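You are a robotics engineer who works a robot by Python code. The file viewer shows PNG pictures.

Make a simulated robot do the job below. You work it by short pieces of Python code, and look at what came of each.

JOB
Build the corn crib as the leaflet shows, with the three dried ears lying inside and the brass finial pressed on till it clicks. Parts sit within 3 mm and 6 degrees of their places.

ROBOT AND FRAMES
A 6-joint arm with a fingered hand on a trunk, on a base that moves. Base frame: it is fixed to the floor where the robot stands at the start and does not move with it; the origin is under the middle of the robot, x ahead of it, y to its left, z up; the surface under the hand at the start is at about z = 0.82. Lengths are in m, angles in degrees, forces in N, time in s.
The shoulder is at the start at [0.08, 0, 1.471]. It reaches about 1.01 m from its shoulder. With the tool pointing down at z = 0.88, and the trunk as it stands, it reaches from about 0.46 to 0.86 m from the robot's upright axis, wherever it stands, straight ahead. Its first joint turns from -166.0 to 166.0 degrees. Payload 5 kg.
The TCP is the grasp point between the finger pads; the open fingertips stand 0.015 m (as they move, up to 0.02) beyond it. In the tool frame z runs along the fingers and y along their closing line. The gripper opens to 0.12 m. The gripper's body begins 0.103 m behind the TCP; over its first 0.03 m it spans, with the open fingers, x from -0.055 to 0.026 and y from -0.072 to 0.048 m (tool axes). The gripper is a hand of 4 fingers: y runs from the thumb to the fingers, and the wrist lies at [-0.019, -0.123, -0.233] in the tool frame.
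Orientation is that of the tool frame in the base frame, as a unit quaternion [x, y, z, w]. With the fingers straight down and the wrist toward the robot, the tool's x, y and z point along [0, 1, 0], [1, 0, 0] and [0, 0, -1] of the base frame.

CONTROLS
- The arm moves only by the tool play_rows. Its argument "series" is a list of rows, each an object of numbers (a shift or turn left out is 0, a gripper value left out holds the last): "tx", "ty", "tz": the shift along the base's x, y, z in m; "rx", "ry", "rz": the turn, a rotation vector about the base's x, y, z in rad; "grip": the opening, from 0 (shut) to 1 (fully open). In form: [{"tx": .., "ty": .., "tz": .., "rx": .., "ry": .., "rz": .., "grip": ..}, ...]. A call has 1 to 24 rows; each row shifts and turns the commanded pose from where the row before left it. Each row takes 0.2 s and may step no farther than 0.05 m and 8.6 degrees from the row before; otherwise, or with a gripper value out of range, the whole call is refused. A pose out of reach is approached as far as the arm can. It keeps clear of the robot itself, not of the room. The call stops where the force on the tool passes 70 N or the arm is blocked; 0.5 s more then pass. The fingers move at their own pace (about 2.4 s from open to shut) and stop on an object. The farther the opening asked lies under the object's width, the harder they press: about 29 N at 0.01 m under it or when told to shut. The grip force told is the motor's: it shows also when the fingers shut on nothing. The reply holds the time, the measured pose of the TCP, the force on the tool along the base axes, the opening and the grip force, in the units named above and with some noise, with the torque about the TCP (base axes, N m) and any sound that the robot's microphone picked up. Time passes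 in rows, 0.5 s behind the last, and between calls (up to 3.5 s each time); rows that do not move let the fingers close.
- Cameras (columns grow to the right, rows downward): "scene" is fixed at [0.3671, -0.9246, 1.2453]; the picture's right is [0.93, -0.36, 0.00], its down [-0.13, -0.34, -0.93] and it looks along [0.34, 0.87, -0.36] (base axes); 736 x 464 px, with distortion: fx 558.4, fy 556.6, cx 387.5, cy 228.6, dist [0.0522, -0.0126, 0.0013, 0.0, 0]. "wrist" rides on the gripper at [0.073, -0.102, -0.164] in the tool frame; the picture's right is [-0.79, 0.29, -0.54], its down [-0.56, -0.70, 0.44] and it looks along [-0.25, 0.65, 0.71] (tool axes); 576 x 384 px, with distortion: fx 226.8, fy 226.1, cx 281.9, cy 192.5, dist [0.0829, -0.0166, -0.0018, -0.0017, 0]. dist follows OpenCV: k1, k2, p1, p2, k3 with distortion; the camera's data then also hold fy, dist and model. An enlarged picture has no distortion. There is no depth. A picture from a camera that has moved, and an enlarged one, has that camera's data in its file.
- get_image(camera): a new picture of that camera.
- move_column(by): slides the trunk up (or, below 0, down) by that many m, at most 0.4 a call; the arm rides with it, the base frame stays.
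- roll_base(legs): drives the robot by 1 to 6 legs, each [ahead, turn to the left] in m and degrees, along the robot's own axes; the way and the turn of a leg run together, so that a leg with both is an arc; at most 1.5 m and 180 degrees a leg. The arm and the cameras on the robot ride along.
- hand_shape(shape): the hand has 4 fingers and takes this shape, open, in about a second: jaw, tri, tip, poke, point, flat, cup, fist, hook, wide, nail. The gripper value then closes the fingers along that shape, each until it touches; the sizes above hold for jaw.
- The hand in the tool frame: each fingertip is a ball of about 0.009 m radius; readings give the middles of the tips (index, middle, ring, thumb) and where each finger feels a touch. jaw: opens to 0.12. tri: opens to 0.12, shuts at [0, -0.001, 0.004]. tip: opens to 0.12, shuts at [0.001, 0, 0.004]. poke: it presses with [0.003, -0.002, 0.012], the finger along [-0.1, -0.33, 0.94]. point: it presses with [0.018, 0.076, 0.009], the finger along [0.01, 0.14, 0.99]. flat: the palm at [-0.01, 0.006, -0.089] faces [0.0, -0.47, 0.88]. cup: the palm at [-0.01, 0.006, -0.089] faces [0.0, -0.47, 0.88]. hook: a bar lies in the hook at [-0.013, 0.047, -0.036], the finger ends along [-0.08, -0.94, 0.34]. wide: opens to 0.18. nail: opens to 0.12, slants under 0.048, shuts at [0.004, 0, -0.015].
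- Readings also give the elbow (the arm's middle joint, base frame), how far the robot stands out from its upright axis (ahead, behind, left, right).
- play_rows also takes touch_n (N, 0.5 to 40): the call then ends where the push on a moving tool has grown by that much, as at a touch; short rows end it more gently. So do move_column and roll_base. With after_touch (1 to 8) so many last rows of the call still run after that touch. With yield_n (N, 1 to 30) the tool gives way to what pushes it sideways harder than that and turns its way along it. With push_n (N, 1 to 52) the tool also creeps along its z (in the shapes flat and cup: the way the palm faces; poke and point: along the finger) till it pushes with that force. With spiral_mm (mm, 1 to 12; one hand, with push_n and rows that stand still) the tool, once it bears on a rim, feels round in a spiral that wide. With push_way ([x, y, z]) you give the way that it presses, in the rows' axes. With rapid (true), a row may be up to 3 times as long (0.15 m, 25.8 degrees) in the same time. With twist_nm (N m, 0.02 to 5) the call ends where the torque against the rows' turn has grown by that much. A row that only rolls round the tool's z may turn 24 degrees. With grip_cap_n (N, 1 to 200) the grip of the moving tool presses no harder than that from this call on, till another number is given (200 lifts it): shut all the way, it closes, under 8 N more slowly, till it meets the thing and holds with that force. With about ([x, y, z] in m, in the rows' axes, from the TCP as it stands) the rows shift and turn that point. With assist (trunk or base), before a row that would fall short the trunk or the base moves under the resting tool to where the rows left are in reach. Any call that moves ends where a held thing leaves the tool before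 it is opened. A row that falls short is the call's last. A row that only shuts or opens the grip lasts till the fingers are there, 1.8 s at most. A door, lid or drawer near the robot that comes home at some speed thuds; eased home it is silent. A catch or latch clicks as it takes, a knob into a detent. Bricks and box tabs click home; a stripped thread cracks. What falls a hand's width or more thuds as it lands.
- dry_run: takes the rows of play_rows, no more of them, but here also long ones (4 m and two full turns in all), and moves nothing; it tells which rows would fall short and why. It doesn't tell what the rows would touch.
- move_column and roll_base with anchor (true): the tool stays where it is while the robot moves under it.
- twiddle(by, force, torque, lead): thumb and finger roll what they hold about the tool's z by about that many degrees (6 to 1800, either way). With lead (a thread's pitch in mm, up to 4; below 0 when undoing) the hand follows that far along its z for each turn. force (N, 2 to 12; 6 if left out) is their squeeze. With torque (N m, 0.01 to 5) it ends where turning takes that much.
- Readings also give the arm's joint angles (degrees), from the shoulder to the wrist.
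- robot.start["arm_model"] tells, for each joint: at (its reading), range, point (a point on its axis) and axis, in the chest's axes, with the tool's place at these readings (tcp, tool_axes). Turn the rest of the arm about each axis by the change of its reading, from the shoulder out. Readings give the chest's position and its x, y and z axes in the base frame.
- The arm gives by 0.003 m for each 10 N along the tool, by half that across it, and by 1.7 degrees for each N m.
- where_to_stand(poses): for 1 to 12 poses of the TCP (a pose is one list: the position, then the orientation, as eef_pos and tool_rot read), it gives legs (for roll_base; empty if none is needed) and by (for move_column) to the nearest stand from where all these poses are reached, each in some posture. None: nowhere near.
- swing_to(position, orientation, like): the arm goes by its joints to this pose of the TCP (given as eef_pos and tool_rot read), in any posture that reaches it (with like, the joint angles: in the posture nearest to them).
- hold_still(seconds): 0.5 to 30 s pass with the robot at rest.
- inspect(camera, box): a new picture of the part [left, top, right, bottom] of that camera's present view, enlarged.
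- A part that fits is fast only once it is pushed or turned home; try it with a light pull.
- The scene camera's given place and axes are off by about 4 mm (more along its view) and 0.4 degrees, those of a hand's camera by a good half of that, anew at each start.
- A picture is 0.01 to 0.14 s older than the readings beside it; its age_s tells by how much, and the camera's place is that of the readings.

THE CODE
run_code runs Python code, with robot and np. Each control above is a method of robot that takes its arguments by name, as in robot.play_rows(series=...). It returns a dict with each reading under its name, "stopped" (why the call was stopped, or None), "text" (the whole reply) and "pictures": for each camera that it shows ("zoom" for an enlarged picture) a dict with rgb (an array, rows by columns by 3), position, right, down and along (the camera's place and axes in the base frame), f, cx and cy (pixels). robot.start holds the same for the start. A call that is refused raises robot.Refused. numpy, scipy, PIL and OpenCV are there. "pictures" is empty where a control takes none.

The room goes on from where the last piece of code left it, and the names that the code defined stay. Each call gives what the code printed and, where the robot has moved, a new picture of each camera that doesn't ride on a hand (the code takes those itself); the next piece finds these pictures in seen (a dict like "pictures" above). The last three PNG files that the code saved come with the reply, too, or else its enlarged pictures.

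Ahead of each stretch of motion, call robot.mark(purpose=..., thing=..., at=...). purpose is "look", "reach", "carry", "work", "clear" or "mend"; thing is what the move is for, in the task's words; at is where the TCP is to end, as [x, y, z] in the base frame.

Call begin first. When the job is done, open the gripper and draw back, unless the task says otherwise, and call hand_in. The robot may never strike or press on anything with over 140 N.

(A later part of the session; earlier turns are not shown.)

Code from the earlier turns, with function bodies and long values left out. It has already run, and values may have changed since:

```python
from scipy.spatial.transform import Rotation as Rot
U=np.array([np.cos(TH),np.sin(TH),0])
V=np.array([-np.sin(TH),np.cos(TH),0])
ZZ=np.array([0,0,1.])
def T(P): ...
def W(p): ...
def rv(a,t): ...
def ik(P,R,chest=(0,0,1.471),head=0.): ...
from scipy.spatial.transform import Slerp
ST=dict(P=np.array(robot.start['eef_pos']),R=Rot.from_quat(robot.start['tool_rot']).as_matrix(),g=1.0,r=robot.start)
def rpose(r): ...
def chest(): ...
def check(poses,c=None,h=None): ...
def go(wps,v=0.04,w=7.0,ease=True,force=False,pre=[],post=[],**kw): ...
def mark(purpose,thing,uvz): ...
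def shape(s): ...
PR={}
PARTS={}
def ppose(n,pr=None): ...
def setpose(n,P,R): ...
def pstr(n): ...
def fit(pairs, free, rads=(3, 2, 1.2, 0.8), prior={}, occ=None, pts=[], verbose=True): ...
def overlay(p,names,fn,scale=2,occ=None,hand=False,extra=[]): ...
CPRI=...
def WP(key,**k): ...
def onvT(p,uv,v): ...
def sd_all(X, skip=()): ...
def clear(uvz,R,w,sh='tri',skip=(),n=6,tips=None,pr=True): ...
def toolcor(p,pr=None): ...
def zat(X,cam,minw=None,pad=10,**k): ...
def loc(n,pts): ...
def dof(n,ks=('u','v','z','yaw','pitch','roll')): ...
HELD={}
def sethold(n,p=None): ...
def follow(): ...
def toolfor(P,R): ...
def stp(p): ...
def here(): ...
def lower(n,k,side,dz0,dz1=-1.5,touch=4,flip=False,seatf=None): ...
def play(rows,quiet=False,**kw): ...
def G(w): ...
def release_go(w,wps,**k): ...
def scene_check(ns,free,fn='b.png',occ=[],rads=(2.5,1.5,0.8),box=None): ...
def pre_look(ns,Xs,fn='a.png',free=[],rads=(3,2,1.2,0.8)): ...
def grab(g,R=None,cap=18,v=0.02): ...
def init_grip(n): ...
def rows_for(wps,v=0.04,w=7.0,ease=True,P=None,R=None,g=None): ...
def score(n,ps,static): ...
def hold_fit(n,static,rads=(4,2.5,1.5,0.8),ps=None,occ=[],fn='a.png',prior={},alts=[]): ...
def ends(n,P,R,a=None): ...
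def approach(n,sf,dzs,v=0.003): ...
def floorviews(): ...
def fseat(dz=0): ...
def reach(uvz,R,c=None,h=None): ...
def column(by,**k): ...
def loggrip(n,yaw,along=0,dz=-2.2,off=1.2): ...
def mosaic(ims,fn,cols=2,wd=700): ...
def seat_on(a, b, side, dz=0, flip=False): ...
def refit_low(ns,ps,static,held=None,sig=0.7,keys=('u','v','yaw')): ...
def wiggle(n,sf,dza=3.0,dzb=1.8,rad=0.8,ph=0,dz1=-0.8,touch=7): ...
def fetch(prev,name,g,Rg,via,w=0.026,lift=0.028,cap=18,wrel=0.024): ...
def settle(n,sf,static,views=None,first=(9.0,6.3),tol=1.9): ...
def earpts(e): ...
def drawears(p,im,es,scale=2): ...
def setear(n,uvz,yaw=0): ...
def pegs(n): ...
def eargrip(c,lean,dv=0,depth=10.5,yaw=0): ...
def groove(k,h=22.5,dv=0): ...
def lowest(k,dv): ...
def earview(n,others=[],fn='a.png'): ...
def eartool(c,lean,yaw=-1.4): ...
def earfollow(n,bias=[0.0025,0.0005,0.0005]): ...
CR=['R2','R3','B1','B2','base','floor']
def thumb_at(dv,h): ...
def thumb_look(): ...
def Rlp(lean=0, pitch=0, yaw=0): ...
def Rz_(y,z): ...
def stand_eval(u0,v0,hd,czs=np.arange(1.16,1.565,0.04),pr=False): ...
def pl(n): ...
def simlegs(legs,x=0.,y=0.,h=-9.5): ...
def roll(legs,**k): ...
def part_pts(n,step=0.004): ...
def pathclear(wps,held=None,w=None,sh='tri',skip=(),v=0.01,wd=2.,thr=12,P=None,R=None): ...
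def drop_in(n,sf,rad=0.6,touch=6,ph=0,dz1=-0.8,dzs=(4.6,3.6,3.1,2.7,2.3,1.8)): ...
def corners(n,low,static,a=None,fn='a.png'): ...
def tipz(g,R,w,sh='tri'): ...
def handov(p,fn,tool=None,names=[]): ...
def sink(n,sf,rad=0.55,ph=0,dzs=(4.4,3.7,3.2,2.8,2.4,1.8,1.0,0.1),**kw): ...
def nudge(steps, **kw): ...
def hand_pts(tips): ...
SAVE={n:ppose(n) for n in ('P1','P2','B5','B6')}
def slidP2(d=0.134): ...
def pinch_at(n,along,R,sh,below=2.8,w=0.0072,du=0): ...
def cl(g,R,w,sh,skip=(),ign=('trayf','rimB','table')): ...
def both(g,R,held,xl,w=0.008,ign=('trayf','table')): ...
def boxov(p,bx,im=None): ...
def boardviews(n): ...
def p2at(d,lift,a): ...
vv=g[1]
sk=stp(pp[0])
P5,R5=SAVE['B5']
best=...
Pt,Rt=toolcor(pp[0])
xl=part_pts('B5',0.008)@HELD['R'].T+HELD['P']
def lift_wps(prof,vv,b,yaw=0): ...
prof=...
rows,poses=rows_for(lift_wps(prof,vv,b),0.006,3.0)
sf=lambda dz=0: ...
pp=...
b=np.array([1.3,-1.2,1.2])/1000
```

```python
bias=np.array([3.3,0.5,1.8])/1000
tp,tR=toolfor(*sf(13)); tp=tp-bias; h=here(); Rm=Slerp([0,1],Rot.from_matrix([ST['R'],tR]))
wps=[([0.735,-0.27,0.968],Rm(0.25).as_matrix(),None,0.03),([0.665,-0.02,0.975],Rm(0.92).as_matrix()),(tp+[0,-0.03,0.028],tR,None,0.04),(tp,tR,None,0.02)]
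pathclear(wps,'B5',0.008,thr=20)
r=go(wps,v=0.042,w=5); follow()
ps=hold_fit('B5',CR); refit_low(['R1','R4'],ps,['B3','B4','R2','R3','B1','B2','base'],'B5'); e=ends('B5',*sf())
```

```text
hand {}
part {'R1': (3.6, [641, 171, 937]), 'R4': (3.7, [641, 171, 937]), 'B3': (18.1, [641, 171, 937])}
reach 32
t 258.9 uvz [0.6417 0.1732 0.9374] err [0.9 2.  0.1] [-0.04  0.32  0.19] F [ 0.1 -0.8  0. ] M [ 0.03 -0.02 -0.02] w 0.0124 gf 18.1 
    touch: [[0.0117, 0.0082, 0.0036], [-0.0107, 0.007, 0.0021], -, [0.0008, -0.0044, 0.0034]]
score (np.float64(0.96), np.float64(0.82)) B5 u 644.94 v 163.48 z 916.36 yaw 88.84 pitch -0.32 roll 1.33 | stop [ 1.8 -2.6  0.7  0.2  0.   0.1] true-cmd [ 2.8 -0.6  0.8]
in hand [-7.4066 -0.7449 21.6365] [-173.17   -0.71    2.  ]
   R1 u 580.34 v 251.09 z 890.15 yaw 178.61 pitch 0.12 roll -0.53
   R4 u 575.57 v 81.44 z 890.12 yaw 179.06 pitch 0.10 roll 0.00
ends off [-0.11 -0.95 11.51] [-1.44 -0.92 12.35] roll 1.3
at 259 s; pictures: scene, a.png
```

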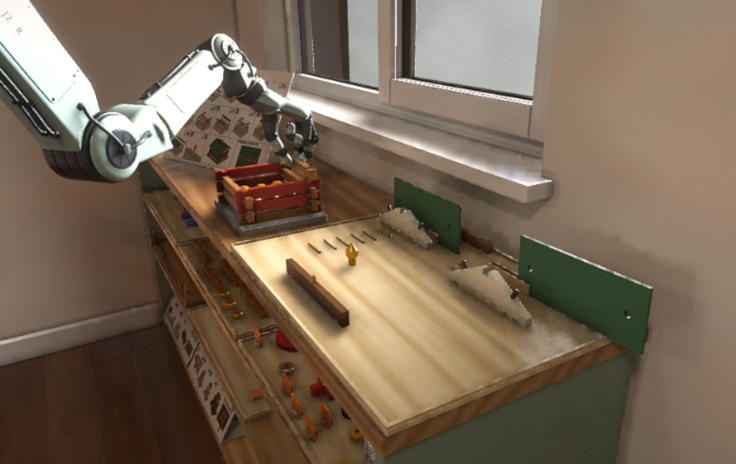

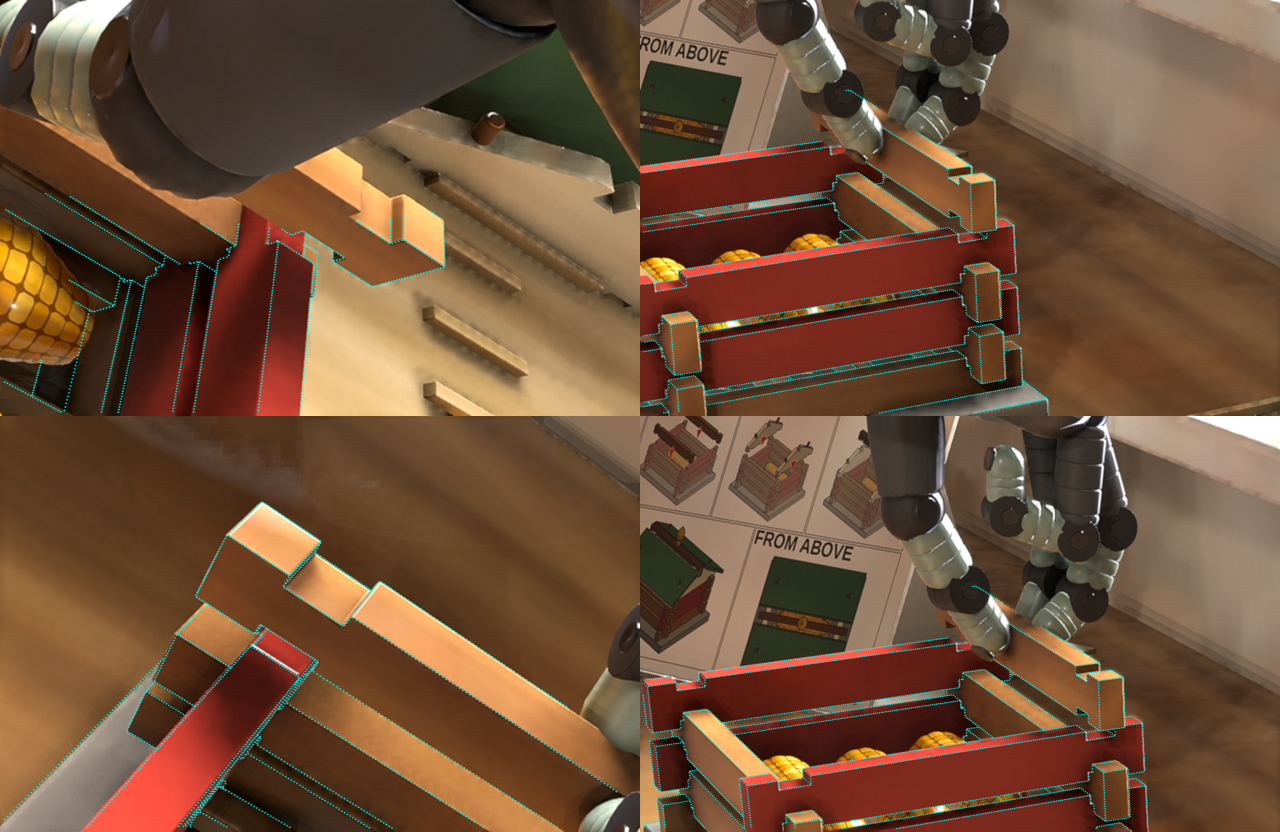

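```python
approach('B5',sf,(8.5,5.5),v=0.004); ps=hold_fit('B5',CR,rads=(3,2,1.2,0.8),fn=None)
def gaps(n,lows):
    Pn,Rn_=ppose(n); a=PR['aB'] if PARTS[n]['kind'] in('B','ridge') else PR['aR']
    for m in lows:
        am=PR['aB'] if PARTS[m]['kind']=='B' else PR['aR']; top=PR['h']
        cs=[loc(m,[0,0,PR['gH']])[0]] if PARTS[m]['kind']=='gable' else [loc(m,[s*am,0,top])[0] for s in (-1,1)]
        c=min(cs,key=lambda c:abs(((c-Pn)@Rn_)[1])); x=(c-Pn)@Rn_*1000; s=np.sign(x[0]); d=Rn_@np.array([x[0]-s*a,x[1],0])
        print('  ',m,'needs shift (u,v)',np.round(T(d)[:2],2),'top at',round(x[2],2))
def fine(n,lows,static,fn='a.png'):
    a={'B':85,'ridge':85,'R':68,'gable':68}[PARTS[n]['kind']]; pp=[]
    for s in (-1,1):
        X=loc(n,[[s*a+x,y,z] for x in (-16,16) for y in (-18,18) for z in (-16,18)]); pp+=[zat(X,'wrist',minw=96,pad=2,n=4),zat(X,'scene',minw=122,pad=2,n=4)]
    pp=[p for p in pp if p]; refit_low(lows,pp+ps,static,n,sig=0.7,keys=('u','v','yaw','roll')); gaps(n,lows); e=ends(n,*sf())
    mosaic([overlay(p,[n]+lows+static,None) for p in pp],fn); return e
e=fine('B5',['R4','R1'],['B3','B4','R2','R3','B1','B2','base'])
```

```text
t 259.8 uvz [0.6408 0.1717 0.931 ] err [-0.3 -0.5  0.3] [0.31 0.69 0.16] F [-0.3 -0.6  0.1] M [ 0.02 -0.   -0.02] w 0.0124 gf 17.7 
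    touch: [[0.0127, 0.0082, 0.0033], [-0.0106, 0.0074, 0.0032], -, [0.0007, -0.005, 0.0034]]
score (np.float64(0.97), np.float64(0.84)) B5 u 645.36 v 164.19 z 909.96 yaw 88.34 pitch -0.21 roll 0.30 | stop [ 2.9 -0.5  0.4  0.1  0.   0. ] true-cmd [ 2.6 -1.   0.7]
in hand [-7.3228 -0.8398 21.4179] [-173.17   -0.75    2.  ]
   R4 u 575.59 v 81.51 z 890.12 yaw 178.78 pitch 0.10 roll -0.86
   R1 u 580.37 v 251.02 z 890.15 yaw 178.59 pitch 0.12 roll -0.09
   R4 needs shift (u,v) [0.72 0.69] top at 2.08
   R1 needs shift (u,v) [0.59 0.22] top at 1.42
ends off [-0.73 -0.47  5.45] [-0.61 -0.48  6.17] roll 0.3
at 260 s; pictures: scene, a.png
```

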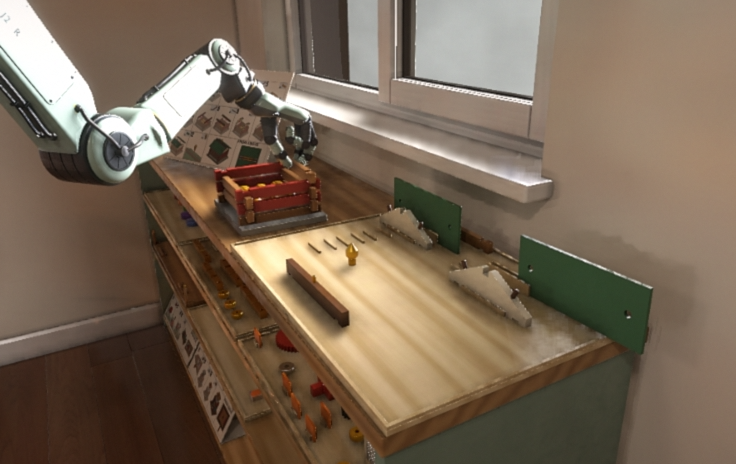

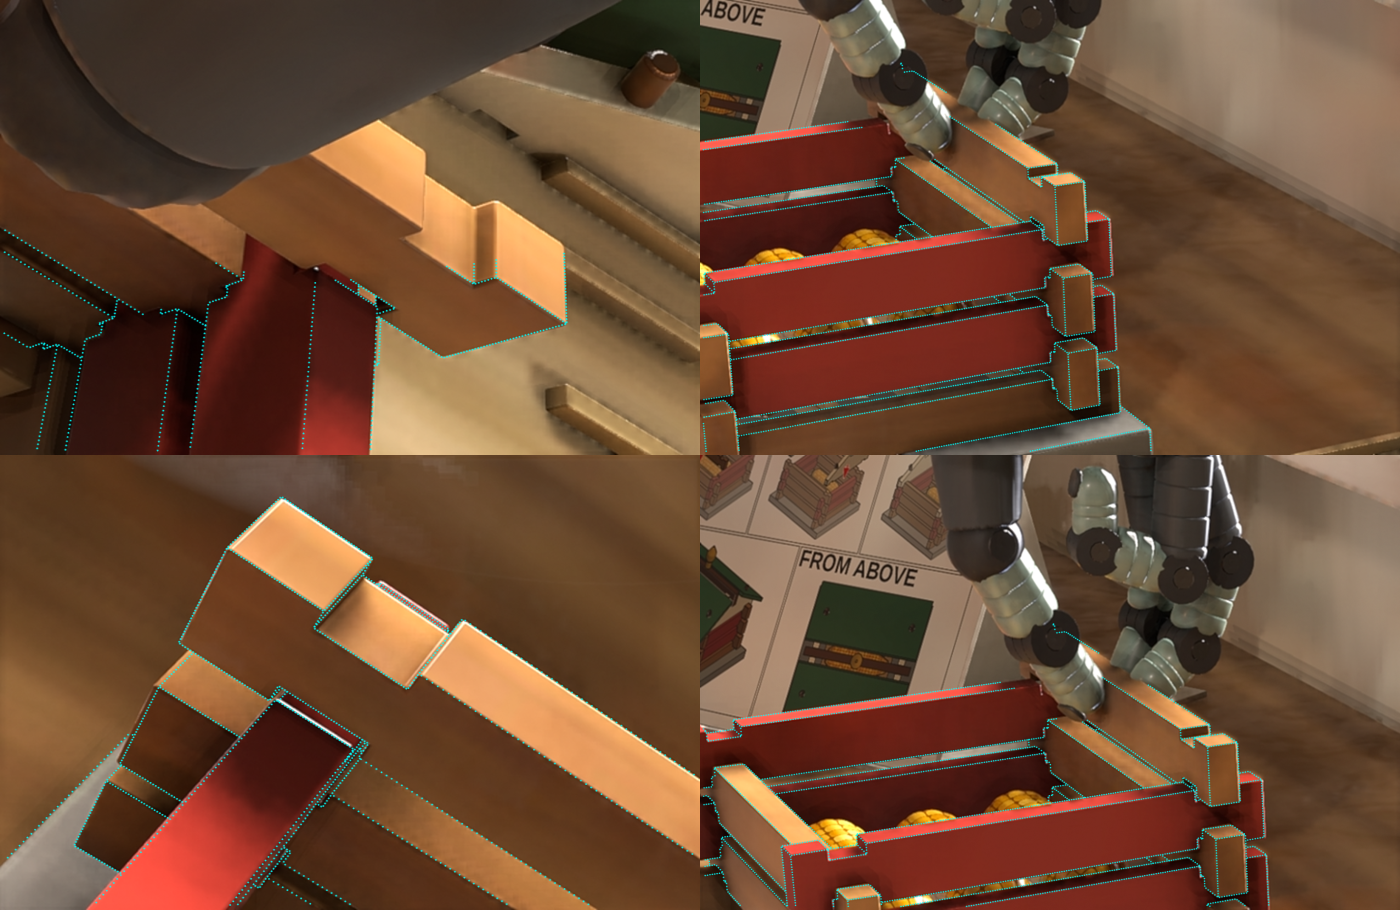

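```python
sink('B5',sf,rad=0.6,dzs=(4.5,3.6,3.2,2.9,2.6,2.0,1.2,0.4)); ps=hold_fit('B5',CR,rads=(2.5,1.5,0.8),alts=[sf(),sf(3.8)]); e=ends('B5',*sf()); gaps('B5',['R4','R1'])
```

```text
t 261.5 uvz [0.6422 0.1743 0.929 ] err [0.5 1.5 3.8] [0.42 0.38 0.27] F [-0.9 -0.3  6. ] M [-0.01  0.01 -0.03] w 0.0124 gf 17.9 
    touch: [[0.0122, 0.0079, 0.003], [-0.0106, 0.0067, 0.0029], -, [0.0007, -0.0052, 0.0037]]
score (np.float64(0.95), np.float64(0.74)) B5 u 646.38 v 165.18 z 908.17 yaw 88.45 pitch -0.20 roll 0.51 | stop [ 2.6 -2.   0.2  0.1  0.   0. ] true-cmd [ 3.1 -0.5  4. ]
in hand [-7.336  -1.0857 21.0006] [-172.35   -0.63    1.96]
ends off [0.51 0.62 3.63] [0.33 0.63 4.23] roll 0.5
   R4 needs shift (u,v) [-0.55 -0.41] top at 3.89
   R1 needs shift (u,v) [-0.37 -0.88] top at 3.36
at 262 s; pictures: scene, a.png
```

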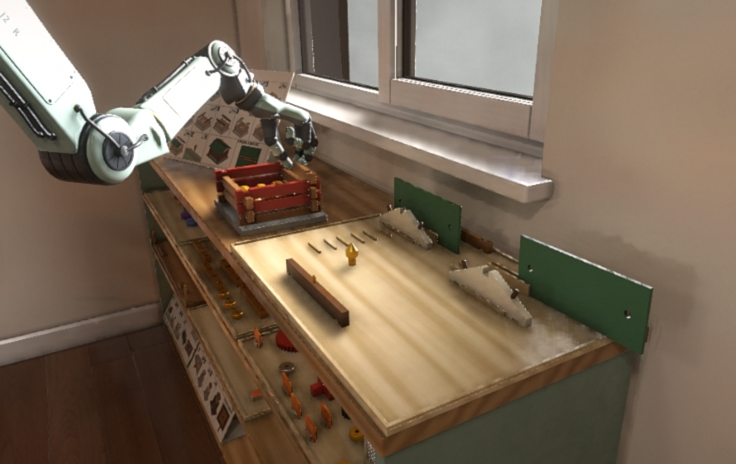

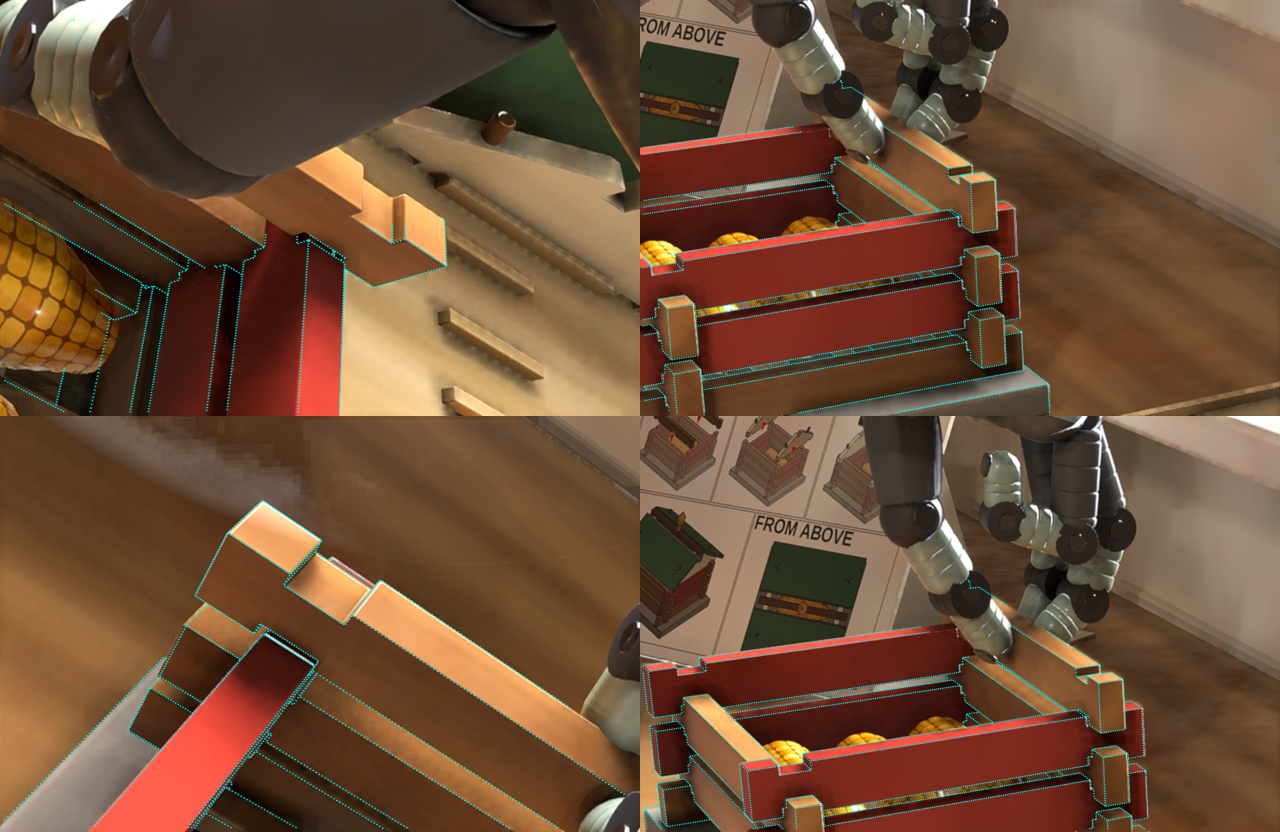

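```python
r=nudge([(-0.15,-0.2,1.4),(-0.35,-0.4,1.0),(-0.25,-0.25,0),(0.2,-0.2,-0.3),(0.1,0.3,-0.4),(0,0,-0.9),(0,0,-1.0)]); follow()
ps=hold_fit('B5',CR,rads=(2.5,1.5,0.8),alts=[sf(),sf(3.8)]); e=ends('B5',*sf()); gaps('B5',['R4','R1'])
```

```text
t 263.1 uvz [0.6419 0.1741 0.929 ] err [0.7 2.1 4. ] [0.43 0.38 0.2 ] F [ 0.3 -0.1  5.6] M [-0.01  0.01  0.04] w 0.0124 gf 17.8 
    touch: [[0.0123, 0.0086, 0.0028], [-0.0113, 0.0074, 0.0028], -, [0.0014, -0.0056, 0.003]]
score (np.float64(0.93), np.float64(0.73)) B5 u 646.28 v 165.14 z 908.15 yaw 88.45 pitch -0.21 roll 0.53 | stop [ 2.8 -1.9  0.1  0.1  0.   0. ] true-cmd [3.5 0.2 4. ]
in hand [-7.3482 -1.0974 20.8809] [-172.31   -0.62    1.95]
ends off [0.42 0.58 3.6 ] [0.22 0.58 4.22] roll 0.5
   R4 needs shift (u,v) [-0.46 -0.36] top at 3.92
   R1 needs shift (u,v) [-0.26 -0.84] top at 3.37
at 263 s; pictures: scene, a.png
```

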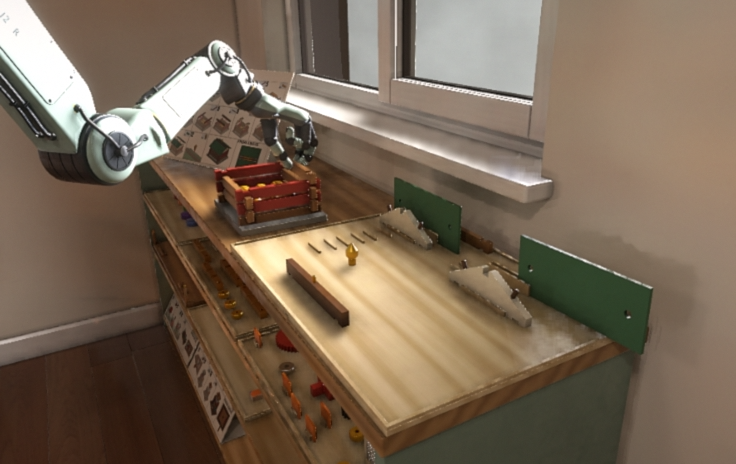

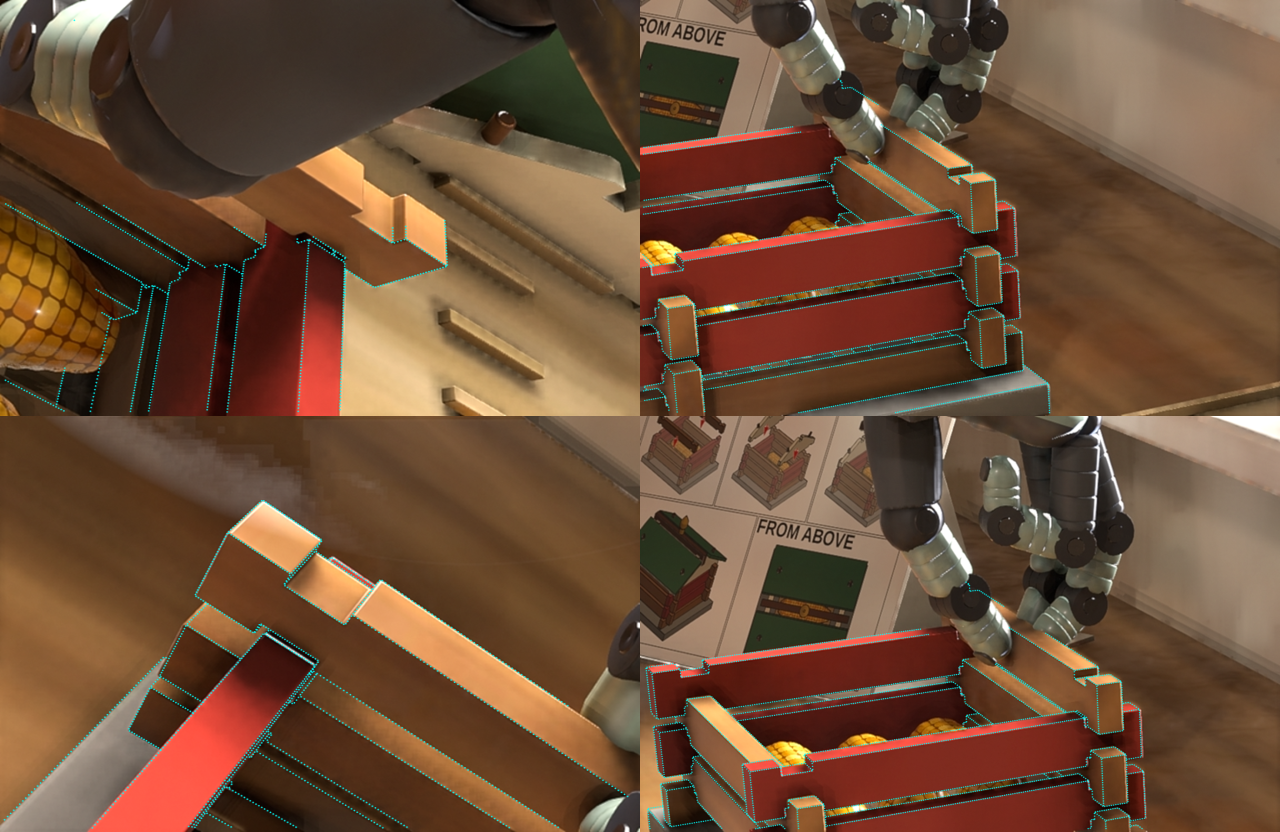

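```python
r=nudge([(0,0,1.5),(-0.1,-0.1,1.1),(-0.3,-0.45,0),(-0.3,-0.45,-0.2),(-0.2,-0.3,-0.4),(0.2,0.3,-0.9),(0.2,0.3,-1.0)]); follow()
ps=hold_fit('B5',CR,rads=(2.5,1.5,0.8),alts=[sf(),sf(3.8)]); e=ends('B5',*sf()); gaps('B5',['R4','R1'])
```

```text
t 264.7 uvz [0.6413 0.1715 0.9265] err [0.6 0.2 1.4] [0.37 0.63 0.19] F [0.1 0.3 0.2] M [0.   0.02 0.03] w 0.0119 gf 18.2 
    touch: [[0.0122, 0.0082, 0.0028], [-0.0121, 0.0072, 0.0039], -, [0.0008, -0.0043, 0.0031]]
score (np.float64(0.91), np.float64(0.89)) B5 u 645.39 v 163.77 z 904.21 yaw 88.27 pitch -0.17 roll 0.28 | stop [ 2.6 -0.6 -1.   0.   0.   0.1] true-cmd [ 3.2 -0.4  0.4]
in hand [-7.3329 -1.1749 21.2626] [-172.77   -0.5     2.17]
ends off [-0.74 -0.78 -0.29] [-0.4  -0.79  0.23] roll 0.3
   R4 needs shift (u,v) [0.71 1.01] top at 7.82
   R1 needs shift (u,v) [0.35 0.55] top at 7.37
at 265 s; pictures: scene, a.png
```

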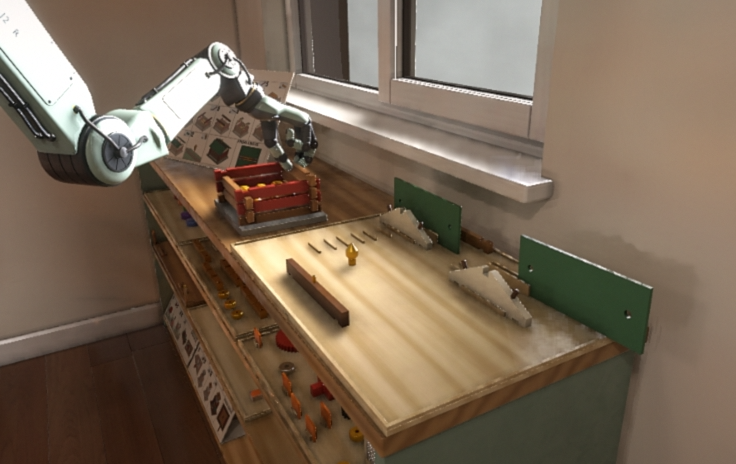

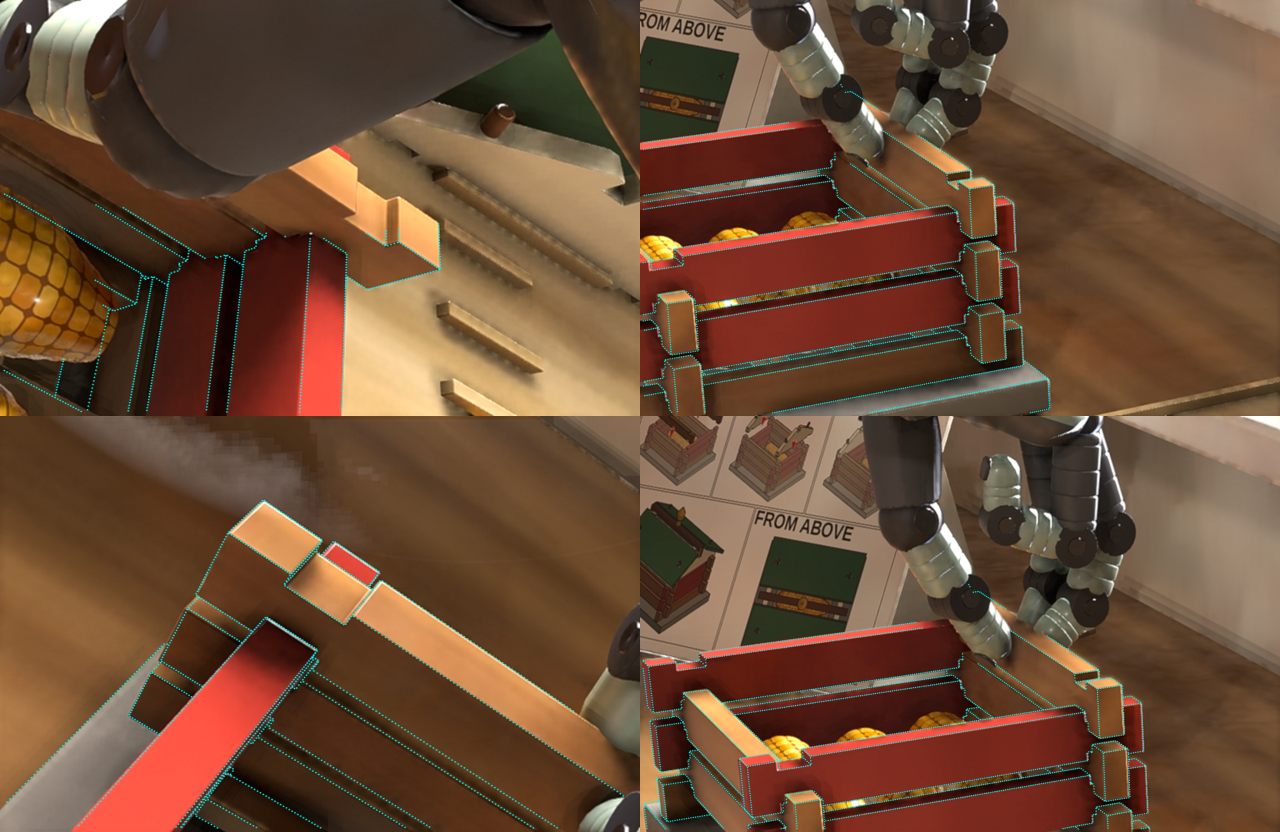

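```python
CR.append('B5'); h=here()
mark('clear','brown log',h+[0,0,0.028]); release_go(0.024,[(h+[0,0,0.028],None)],v=0.025)
Rp=Rlp(4,0); nb=T(loc('B6',[-85,0,PR['h']+6])[0]); tipc=np.array([0.018,0.0747,0.0]); gp=nb-T(Rp@tipc); print(nb,gp)
mark('reach','brown log',gp)
wps=[([0.66,0.10,0.985],None,None,0.04),([0.70,-0.24,0.975],Rp),([0.705,-0.285,0.945],Rp,None,0.03)]
pathclear(wps,None,0.024,thr=25)
r=go(wps,v=0.045,w=6); r=shape('point'); print(r['text'])
P,R=rpose(r); p=zat([P+[0,0,-0.03],P+R@[0,0.09,0.02],P+R@[0,-0.07,-0.15],P+R@[0,0.06,-0.12]],'scene',pad=8,n=4); handov(p,'b.png',None,[]); WP('a')
scene_check(CR,dof('B5',('u','z','pitch','yaw')),fn='c.png')
```

```text
t 266.7 uvz [0.6422 0.1715 0.9545] err [1.5 0.1 1.4] [0.37 0.63 0.19] F [ 0.8 -0.5  0.3] M [ 0.03 -0.01 -0.02] w 0.025 gf 0.0 
[ 0.8418 -0.2491  0.8553] [ 0.7672 -0.2671  0.8501]
hand {'B5': (20.3, 't3', [643, 163, 957])}
reach 31
t 269.7 uvz [ 0.7061 -0.2857  0.944 ] err [ 1.1 -0.7 -1. ] [0.17 0.24 0.09] F [0.4 0.  0. ] M [0.04 0.01 0.02] w 0.025 gf 0.0 
t: 271.3
eef_pos: [0.7433, -0.1648, 0.9444]
tool_rot: [0.646, 0.763, 0.024, 0.016]
contact_force: [-0.9, 0.4, 0.1]
wrist_torque: [0.03, -0.01, 0.0]
gripper_width: 0.0
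gripper_force: 0.1
shape: point
fingertips: [[0.0175, 0.078, -0.0006], [-0.0131, -0.0077, -0.0662], [-0.0329, -0.0131, -0.0682], [0.022, 0.0398, -0.0305]]
joint angles: [7.1, 18.7, 0.0, 100.6, 8.0, -79.8, -10.5]
elbow: [0.2945, -0.1943, 1.0371]
trunk travel left (down, up): [-0.69, 0.15]
robot x, y, heading: [0.0501, -0.1932, 4.5]
stands out: [0.781, 0.296, 0.338, 0.338]
chest position: [0.0512, -0.1942, 1.4113]
chest axes: [[0.9967, 0.0818, 0.0003], [-0.0818, 0.9967, 0.0], [-0.0002, 0.0, 1.0]]
fit n=1050 med|res| 0.21 mm B5.u=645.44(0.23) B5.z=904.02(0.17) B5.pitch=-0.02(0.10) B5.yaw=88.28(0.14)
at 271 s; pictures: scene, b.png, a.png, c.png
```

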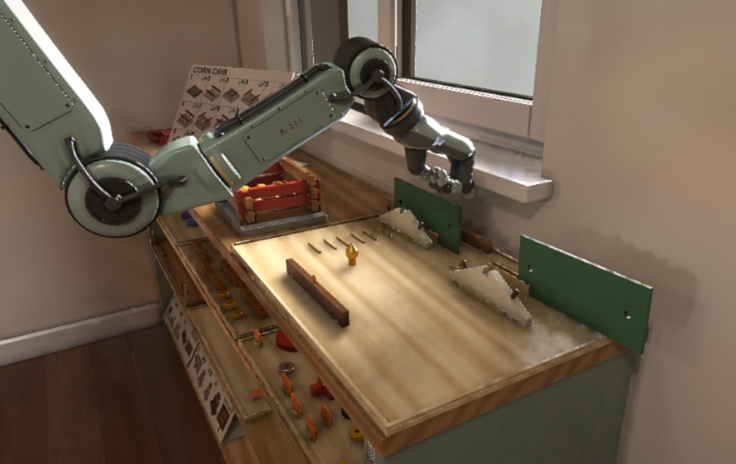

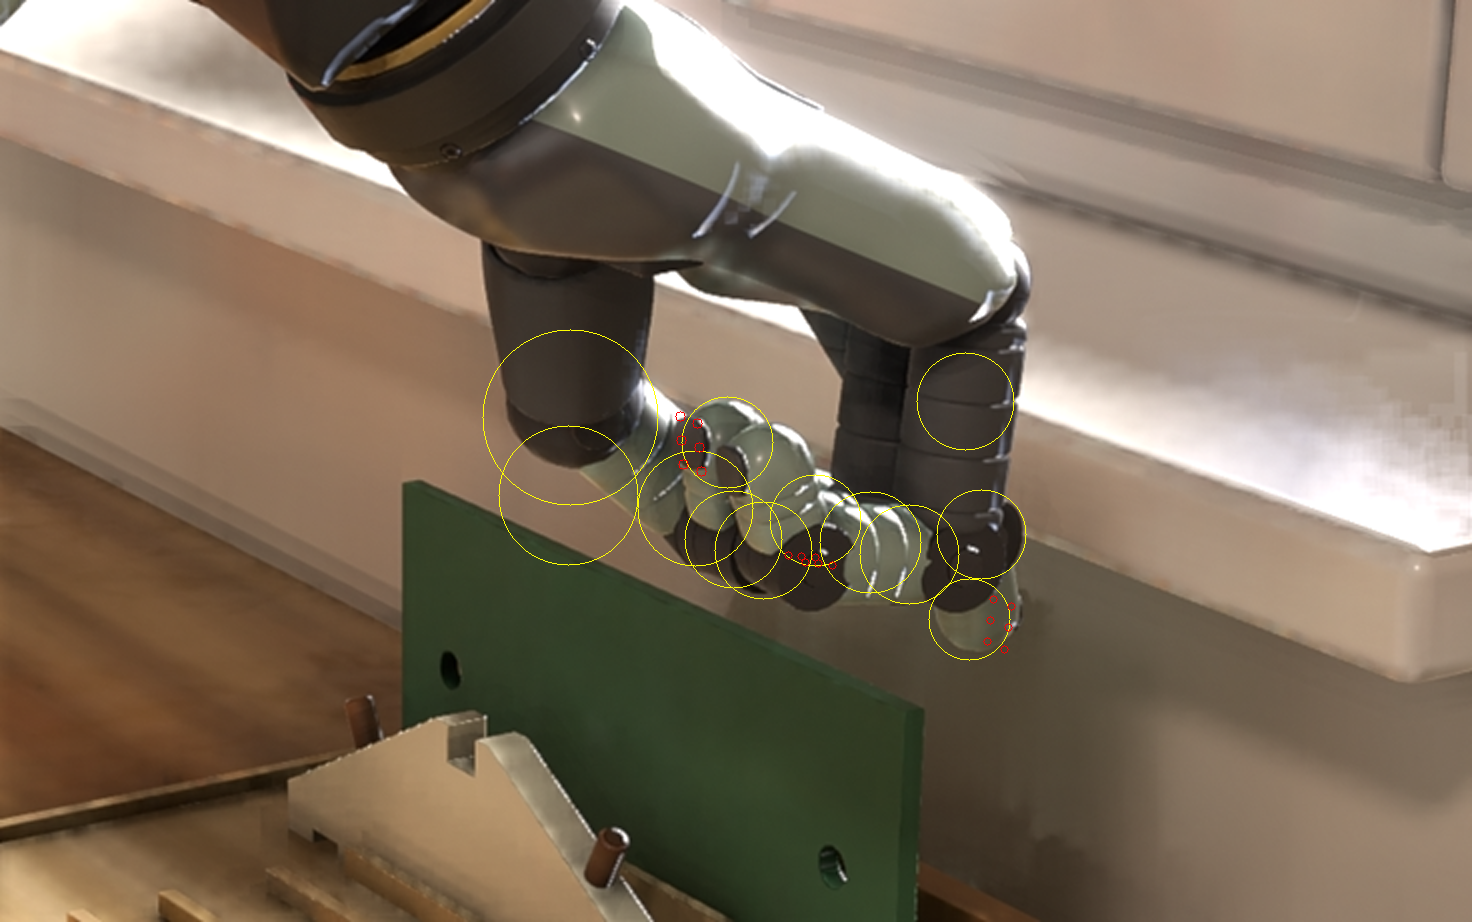

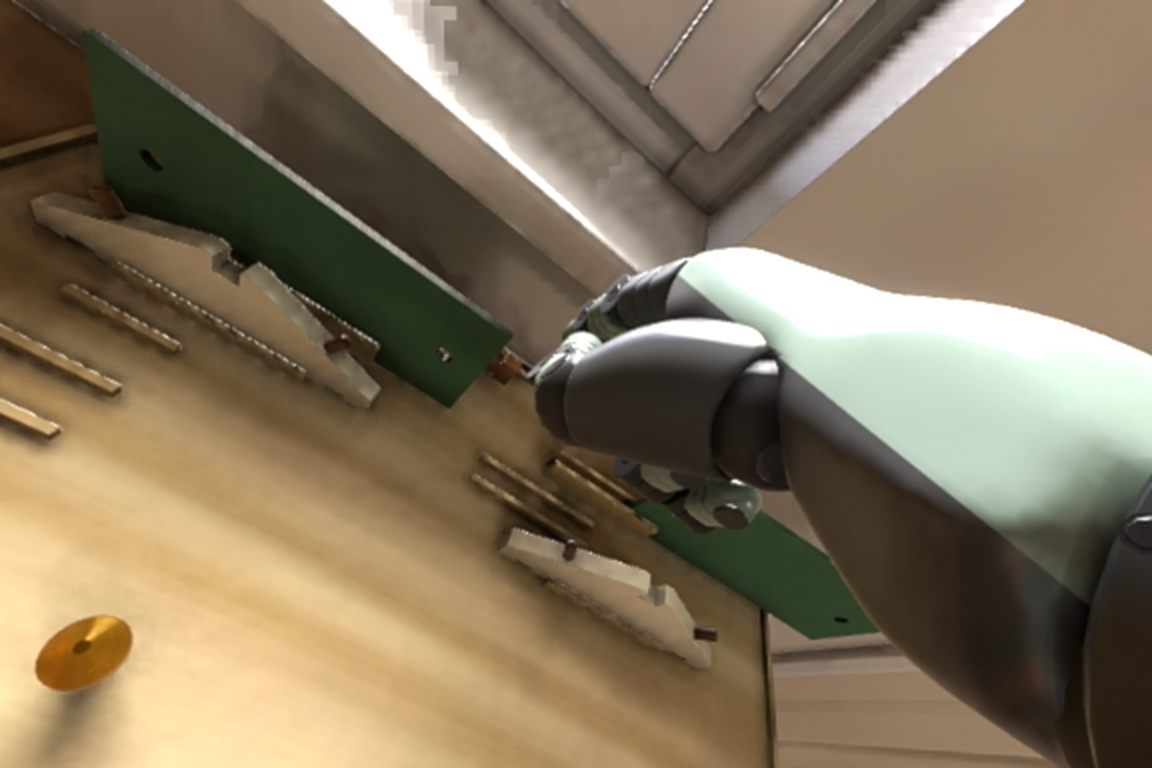

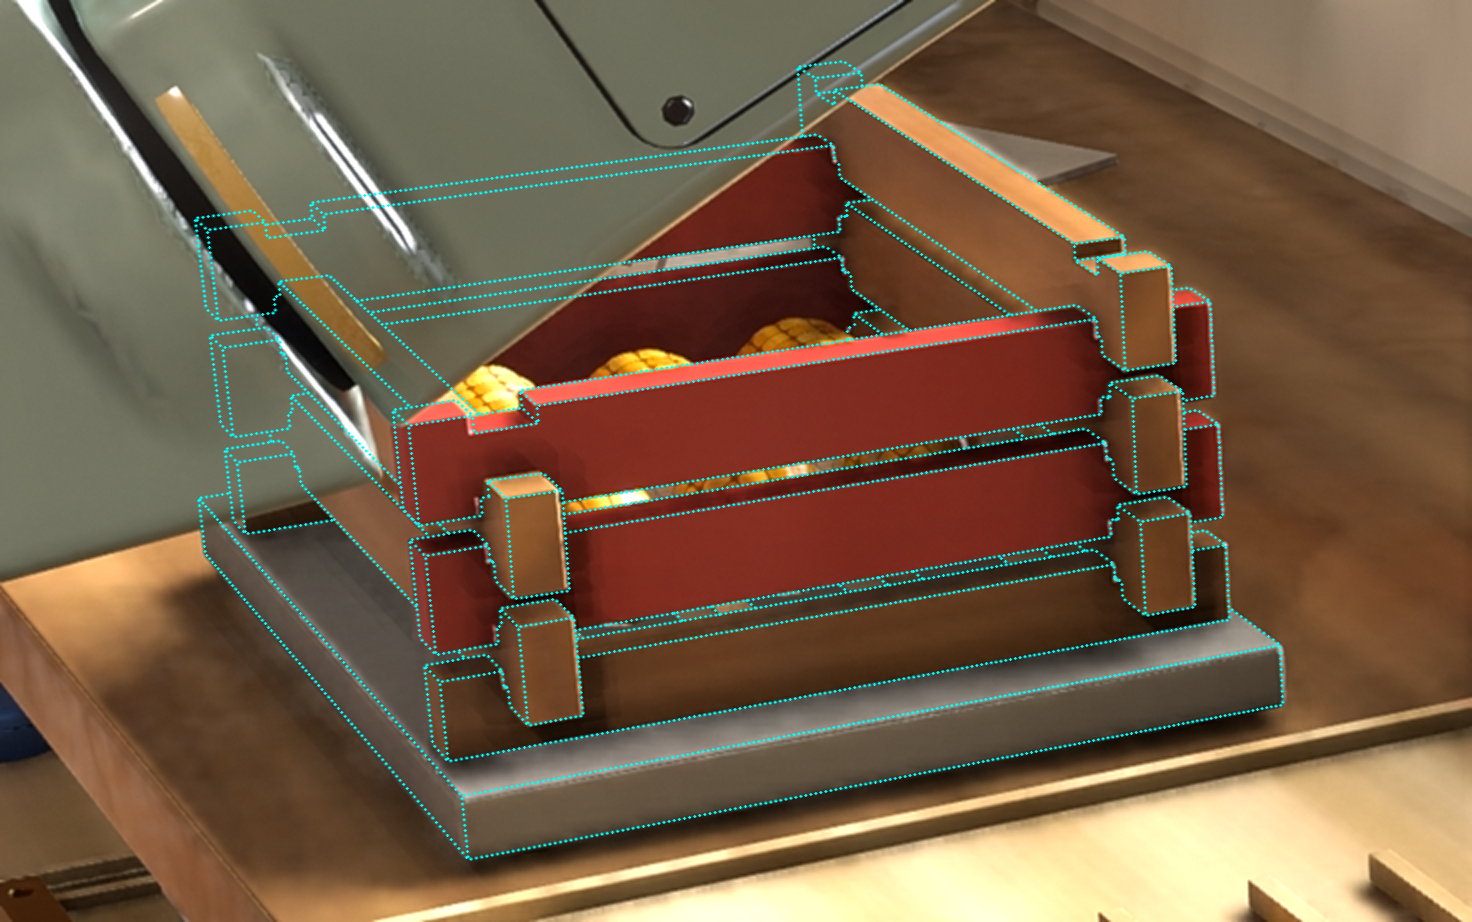

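```python
ps=pre_look(['P1','G1','G2','P2'],[loc('P1',[[-110,0,46],[-20,0,-46]]),loc('G1',[[88,0,0],[-20,0,54]]),loc('G2',[[88,0,0],[-88,0,54]])],fn=None); Pt,Rt=toolcor(ps[0]); b=T(Pt-ST['P'])
for nm,uv,x in (('thMCP',(577,412),12),('thIP',(700,532),19),('ringPIP',(980,570),-43),('ringDIP',(820,560),-42)):
    X=onvT(p,uv,T(Pt)[1]*1000+x); print(nm,np.round(Rt.T@(W(X/1000)-Pt)*1000,1))
def capsP(caps):
    X=[];Rr=[];N=[]
    for a,b_,r_,nm in caps:
        a=np.array(a,float);b_=np.array(b_,float); m=max(2,int(np.linalg.norm(b_-a)/4))
        for s in np.linspace(0,1,m): X.append((a+(b_-a)*s)/1000); Rr.append(r_); N.append(nm)
    return np.array(X),np.array(Rr),N
PT=capsP([((11.5,36,-90),(15,62,-43),10.5,'i1'),((15,62,-43),(16.5,75,-19),10,'i2'),((16.5,75,-19),(17.5,78,-0.6),9,'i3'),
 ((-11.5,40,-93),(-12,39,-32),10.5,'mP'),((-12,39,-32),(-13,2,-41),10.5,'mD'),((-34,35,-95),(-33,35,-33),10.5,'rP'),((-33,35,-33),(-33,-3,-42),10.5,'rD'),((-33,-3,-42),(-33,-13,-68),10,'r3'),
 ((0,-38,-112),(13,-26,-66),17,'t0'),((13,-26,-66),(20,12,-38),12.5,'t2'),((20,12,-38),(22,39.8,-30.5),11,'t3')]+[((x,33,-93),(x*0.8-3,-52,-138),16.5,'p') for x in (11,-15,-42)]+[((-19,-72,-165),(-19,-123,-233),45,'wrist'),((73,-102,-164),(60,-112,-185),26,'cam')])
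tipc=np.array([0.0175,0.078,-0.0006])
def clp(tip,R,skip=('B6',),n=3):
    X,Rr,N=PT; o=sd_all(W(tip)+(X-tipc)@R.T,skip); return sorted([(round(float((d-Rr).min()),1),k,N[int((d-Rr).argmin())]) for k,d in o.items() if k not in('trayf','table')])[:n]
out=[]
for yaw in (0,10,20,30):
  for lean in (0,6,12,18,24):
    for pitch in (-10,0,10,20):
        R=rv(ZZ,np.radians(yaw))@Rlp(lean,pitch); c0=[x for x in clp(nb,R,n=5) if x[1]!='rimB'][0]; c1=[x for x in clp(np.array([0.811,-0.335,nb[2]]),R,n=5) if not(x[1]=='rP2b' and x[2]=='i3')][0]
        out.append((min(c0[0],c1[0]),yaw,lean,pitch,c0,c1))
for x in sorted(out,key=lambda x:-x[0])[:10]: print(x)
```

```text
fit n=804 med|res| 0.12 mm 
   stop [-0.45 -1.04  1.13 -0.05  0.03 -0.02] true-cmd [ 0.46 -1.26  0.53] [0.23 0.72 0.02]
thMCP [ 12.2 -26.7 -69.6]
thIP [ 19.1   7.5 -35. ]
ringPIP [-42.9  31.9 -38.1]
ringDIP [-41.9  -6.8 -48.4]
(0.6, 10, 6, 0, (0.6, 'P1', 't3'), (1.6, 'G2', 'rD'))
(-1.0, 10, 6, 10, (5.3, 'P1', 't3'), (-1.0, 'G2', 'r3'))
(-1.8, 10, 0, 0, (1.0, 'P1', 't3'), (-1.8, 'P2', 'rP'))
(-2.9, 10, 12, -10, (-2.9, 'P1', 't3'), (-2.4, 'G2', 'rD'))
(-3.6, 10, 12, 0, (0.6, 'P1', 't3'), (-3.6, 'G2', 'r3'))
(-3.9, 10, 6, -10, (-3.9, 'P1', 't3'), (4.9, 'P2', 'rP'))
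(-4.0, 0, 0, 10, (-1.6, 'P1', 't3'), (-4.0, 'G2', 'rD'))
(-4.3, 10, 0, 10, (6.5, 'P1', 't3'), (-4.3, 'P2', 'rP'))
(-4.5, 10, 0, -10, (-4.5, 'P1', 't3'), (3.4, 'P2', 'rP'))
(-5.0, 20, 12, -10, (4.5, 'P1', 't3'), (-5.0, 'P2', 'rP'))
at 271 s; pictures: 1427_zoom.png, 1428_zoom.png, 1429_zoom.png
```

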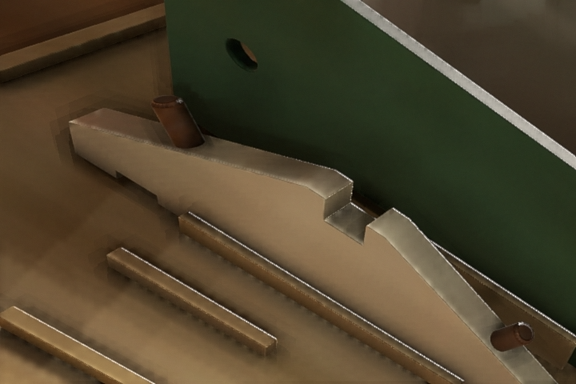

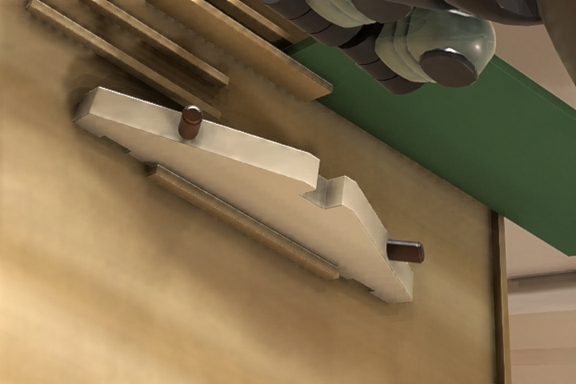

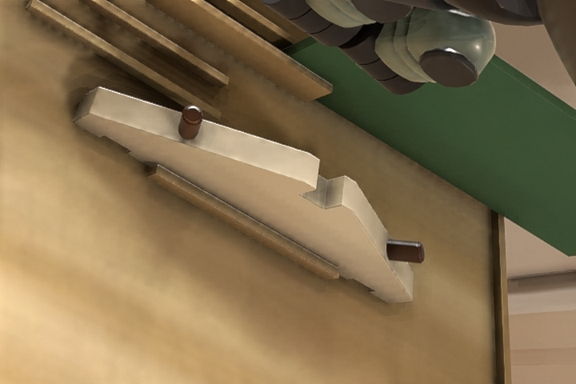

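```python
def Rpt(yaw,lean,pitch): return rv(ZZ,np.radians(yaw))@Rlp(lean,pitch)
for nm,tp_ in (('start',nb+[0.002,0,0]),('mid',np.array([0.828,-0.29,nb[2]])),('end',np.array([0.812,-0.332,nb[2]]))):
    for yaw in (5,12):
        out=[]
        for lean in (-6,-3,0,4,8,12):
            for pitch in (-24,-16,-8,0,8,16,24):
                c=[x for x in clp(tp_,Rpt(yaw,lean,pitch),n=5) if not(x[1] in('rimB','rP2b','rP2a') and x[2]=='i3')][0]; out.append((c[0],lean,pitch,c[1:]))
        print(nm,yaw,sorted(out,key=lambda x:-x[0])[:5])
```

```text
start 5 [(10.7, 0, 24, ('P1', 't3')), (9.0, 4, 24, ('P1', 't3')), (7.4, -3, 24, ('sill', 'p')), (7.4, 8, 24, ('P1', 't3')), (6.8, -3, 16, ('sill', 'p'))]
start 12 [(10.7, 4, 16, ('P1', 't3')), (9.7, 8, 16, ('P1', 't3')), (7.9, 12, 16, ('rP2a', 'rD')), (7.4, 0, 24, ('sill', 'p')), (7.4, 4, 24, ('rP2b', 'rD'))]
mid 5 [(26.8, 4, -16, ('P1', 'i1')), (26.1, 0, -16, ('P1', 'i1')), (25.8, 0, -8, ('sill', 'p')), (25.4, 4, -8, ('G2pegs', 'rD')), (24.7, 0, 0, ('sill', 'p'))]
mid 12 [(28.4, 4, -16, ('sill', 'p')), (27.9, 8, -16, ('G2pegs', 'mD')), (25.7, 12, -24, ('G2pegs', 'mD')), (25.6, 8, -8, ('G2pegs', 'mD')), (25.5, 4, -8, ('sill', 'p'))]
end 5 [(20.3, -6, -24, ('P2', 'rP')), (20.0, -3, -24, ('P2', 'rP')), (19.9, 0, -24, ('P2', 'rP')), (15.1, 4, -24, ('G2pegs', 't2')), (14.0, 0, -16, ('P2', 'rP'))]
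end 12 [(15.0, -6, -24, ('P2', 'rP')), (14.3, -3, -24, ('P2', 'rP')), (13.7, 0, -24, ('P2', 'rP')), (9.8, 4, -24, ('G2pegs', 't2')), (7.9, -6, -16, ('P2', 'rP'))]
at 271 s; pictures: none, as the robot has not moved
```

```python
def tipwps(L,b): return [(np.array(t)-T(R@tipc)-b,R,None,v) for t,R,v in L]
def tipcheck(L,skip=(),P=None):
    rows,poses=rows_for([w[:2] for w in tipwps(L,np.zeros(3))],0.004,1.5,False,P=P); m={}
    for P_,R_,_ in poses:
        t=T(P_+R_@tipc)
        for d,k,nm in clp(t,R_,skip,5):
            if d<m.get(k,(14,))[0]: m[k]=(d,nm,np.round(t*1000).astype(int).tolist())
    print(m,'reach',check(poses).min())
n0=nb+[0.002,0,0]; Rs_=Rpt(9,3,18)
L=[([0.795,-0.272,0.91],Rpt(5,4,8),0.03),([0.828,-0.262,0.875],Rpt(9,4,16),0.02),(n0+[0,-0.001,0.009],Rs_,0.01)]
tipcheck(L)
mark('reach','brown log',n0-T(Rs_@tipc))
r=go(tipwps(L,b),w=5); print(r['fingertips'])
ps=pre_look(['P1','G1','B6'],[loc('P1',[[-110,0,46],[-40,0,-46]]),loc('G1',[[-88,0,0],[0,0,54]]),loc('B6',[[-105,0,0],[-70,0,35]])]); Pt,Rt=toolcor(ps[0]); b=T(Pt-ST['P']); print('tip',T(Pt+Rt@r['fingertips'][0]),n0)
p=zat(loc('B6',[[-105,0,0],[-70,0,50]]),'scene',n=4); handov(p,'b.png',(Pt,Rt),['B6','P1'])
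```

```text
{'B6': (7.1, 'i3', [844, -250, 864]), 'P1': (10.6, 't3', [844, -250, 864]), 'sill': (10.3, 'mP', [844, -250, 864])} reach 36
t 273.6 uvz [ 0.7705 -0.276   0.8536] err [ 1.7  0.1 -0.4] [0.08 1.04 0.45] F [ 0.2 -0.8  0.1] M [-0.01  0.   -0.03] w 0.1155 gf 0.0 
[[0.0182, 0.0746, -0.0004], [-0.0131, -0.0089, -0.0685], [-0.0327, -0.0123, -0.0743], [0.0213, 0.0364, -0.032]]
fit n=772 med|res| 0.11 mm 
   stop [-0.12 -1.63  0.42  0.06 -0.1  -0.02] true-cmd [ 1.62 -1.56  0.06] [0.13 0.86 0.45]
tip [ 0.8414 -0.2496  0.8627] [ 0.8438 -0.2491  0.8553]
at 274 s; pictures: scene, a.png, b.png
```

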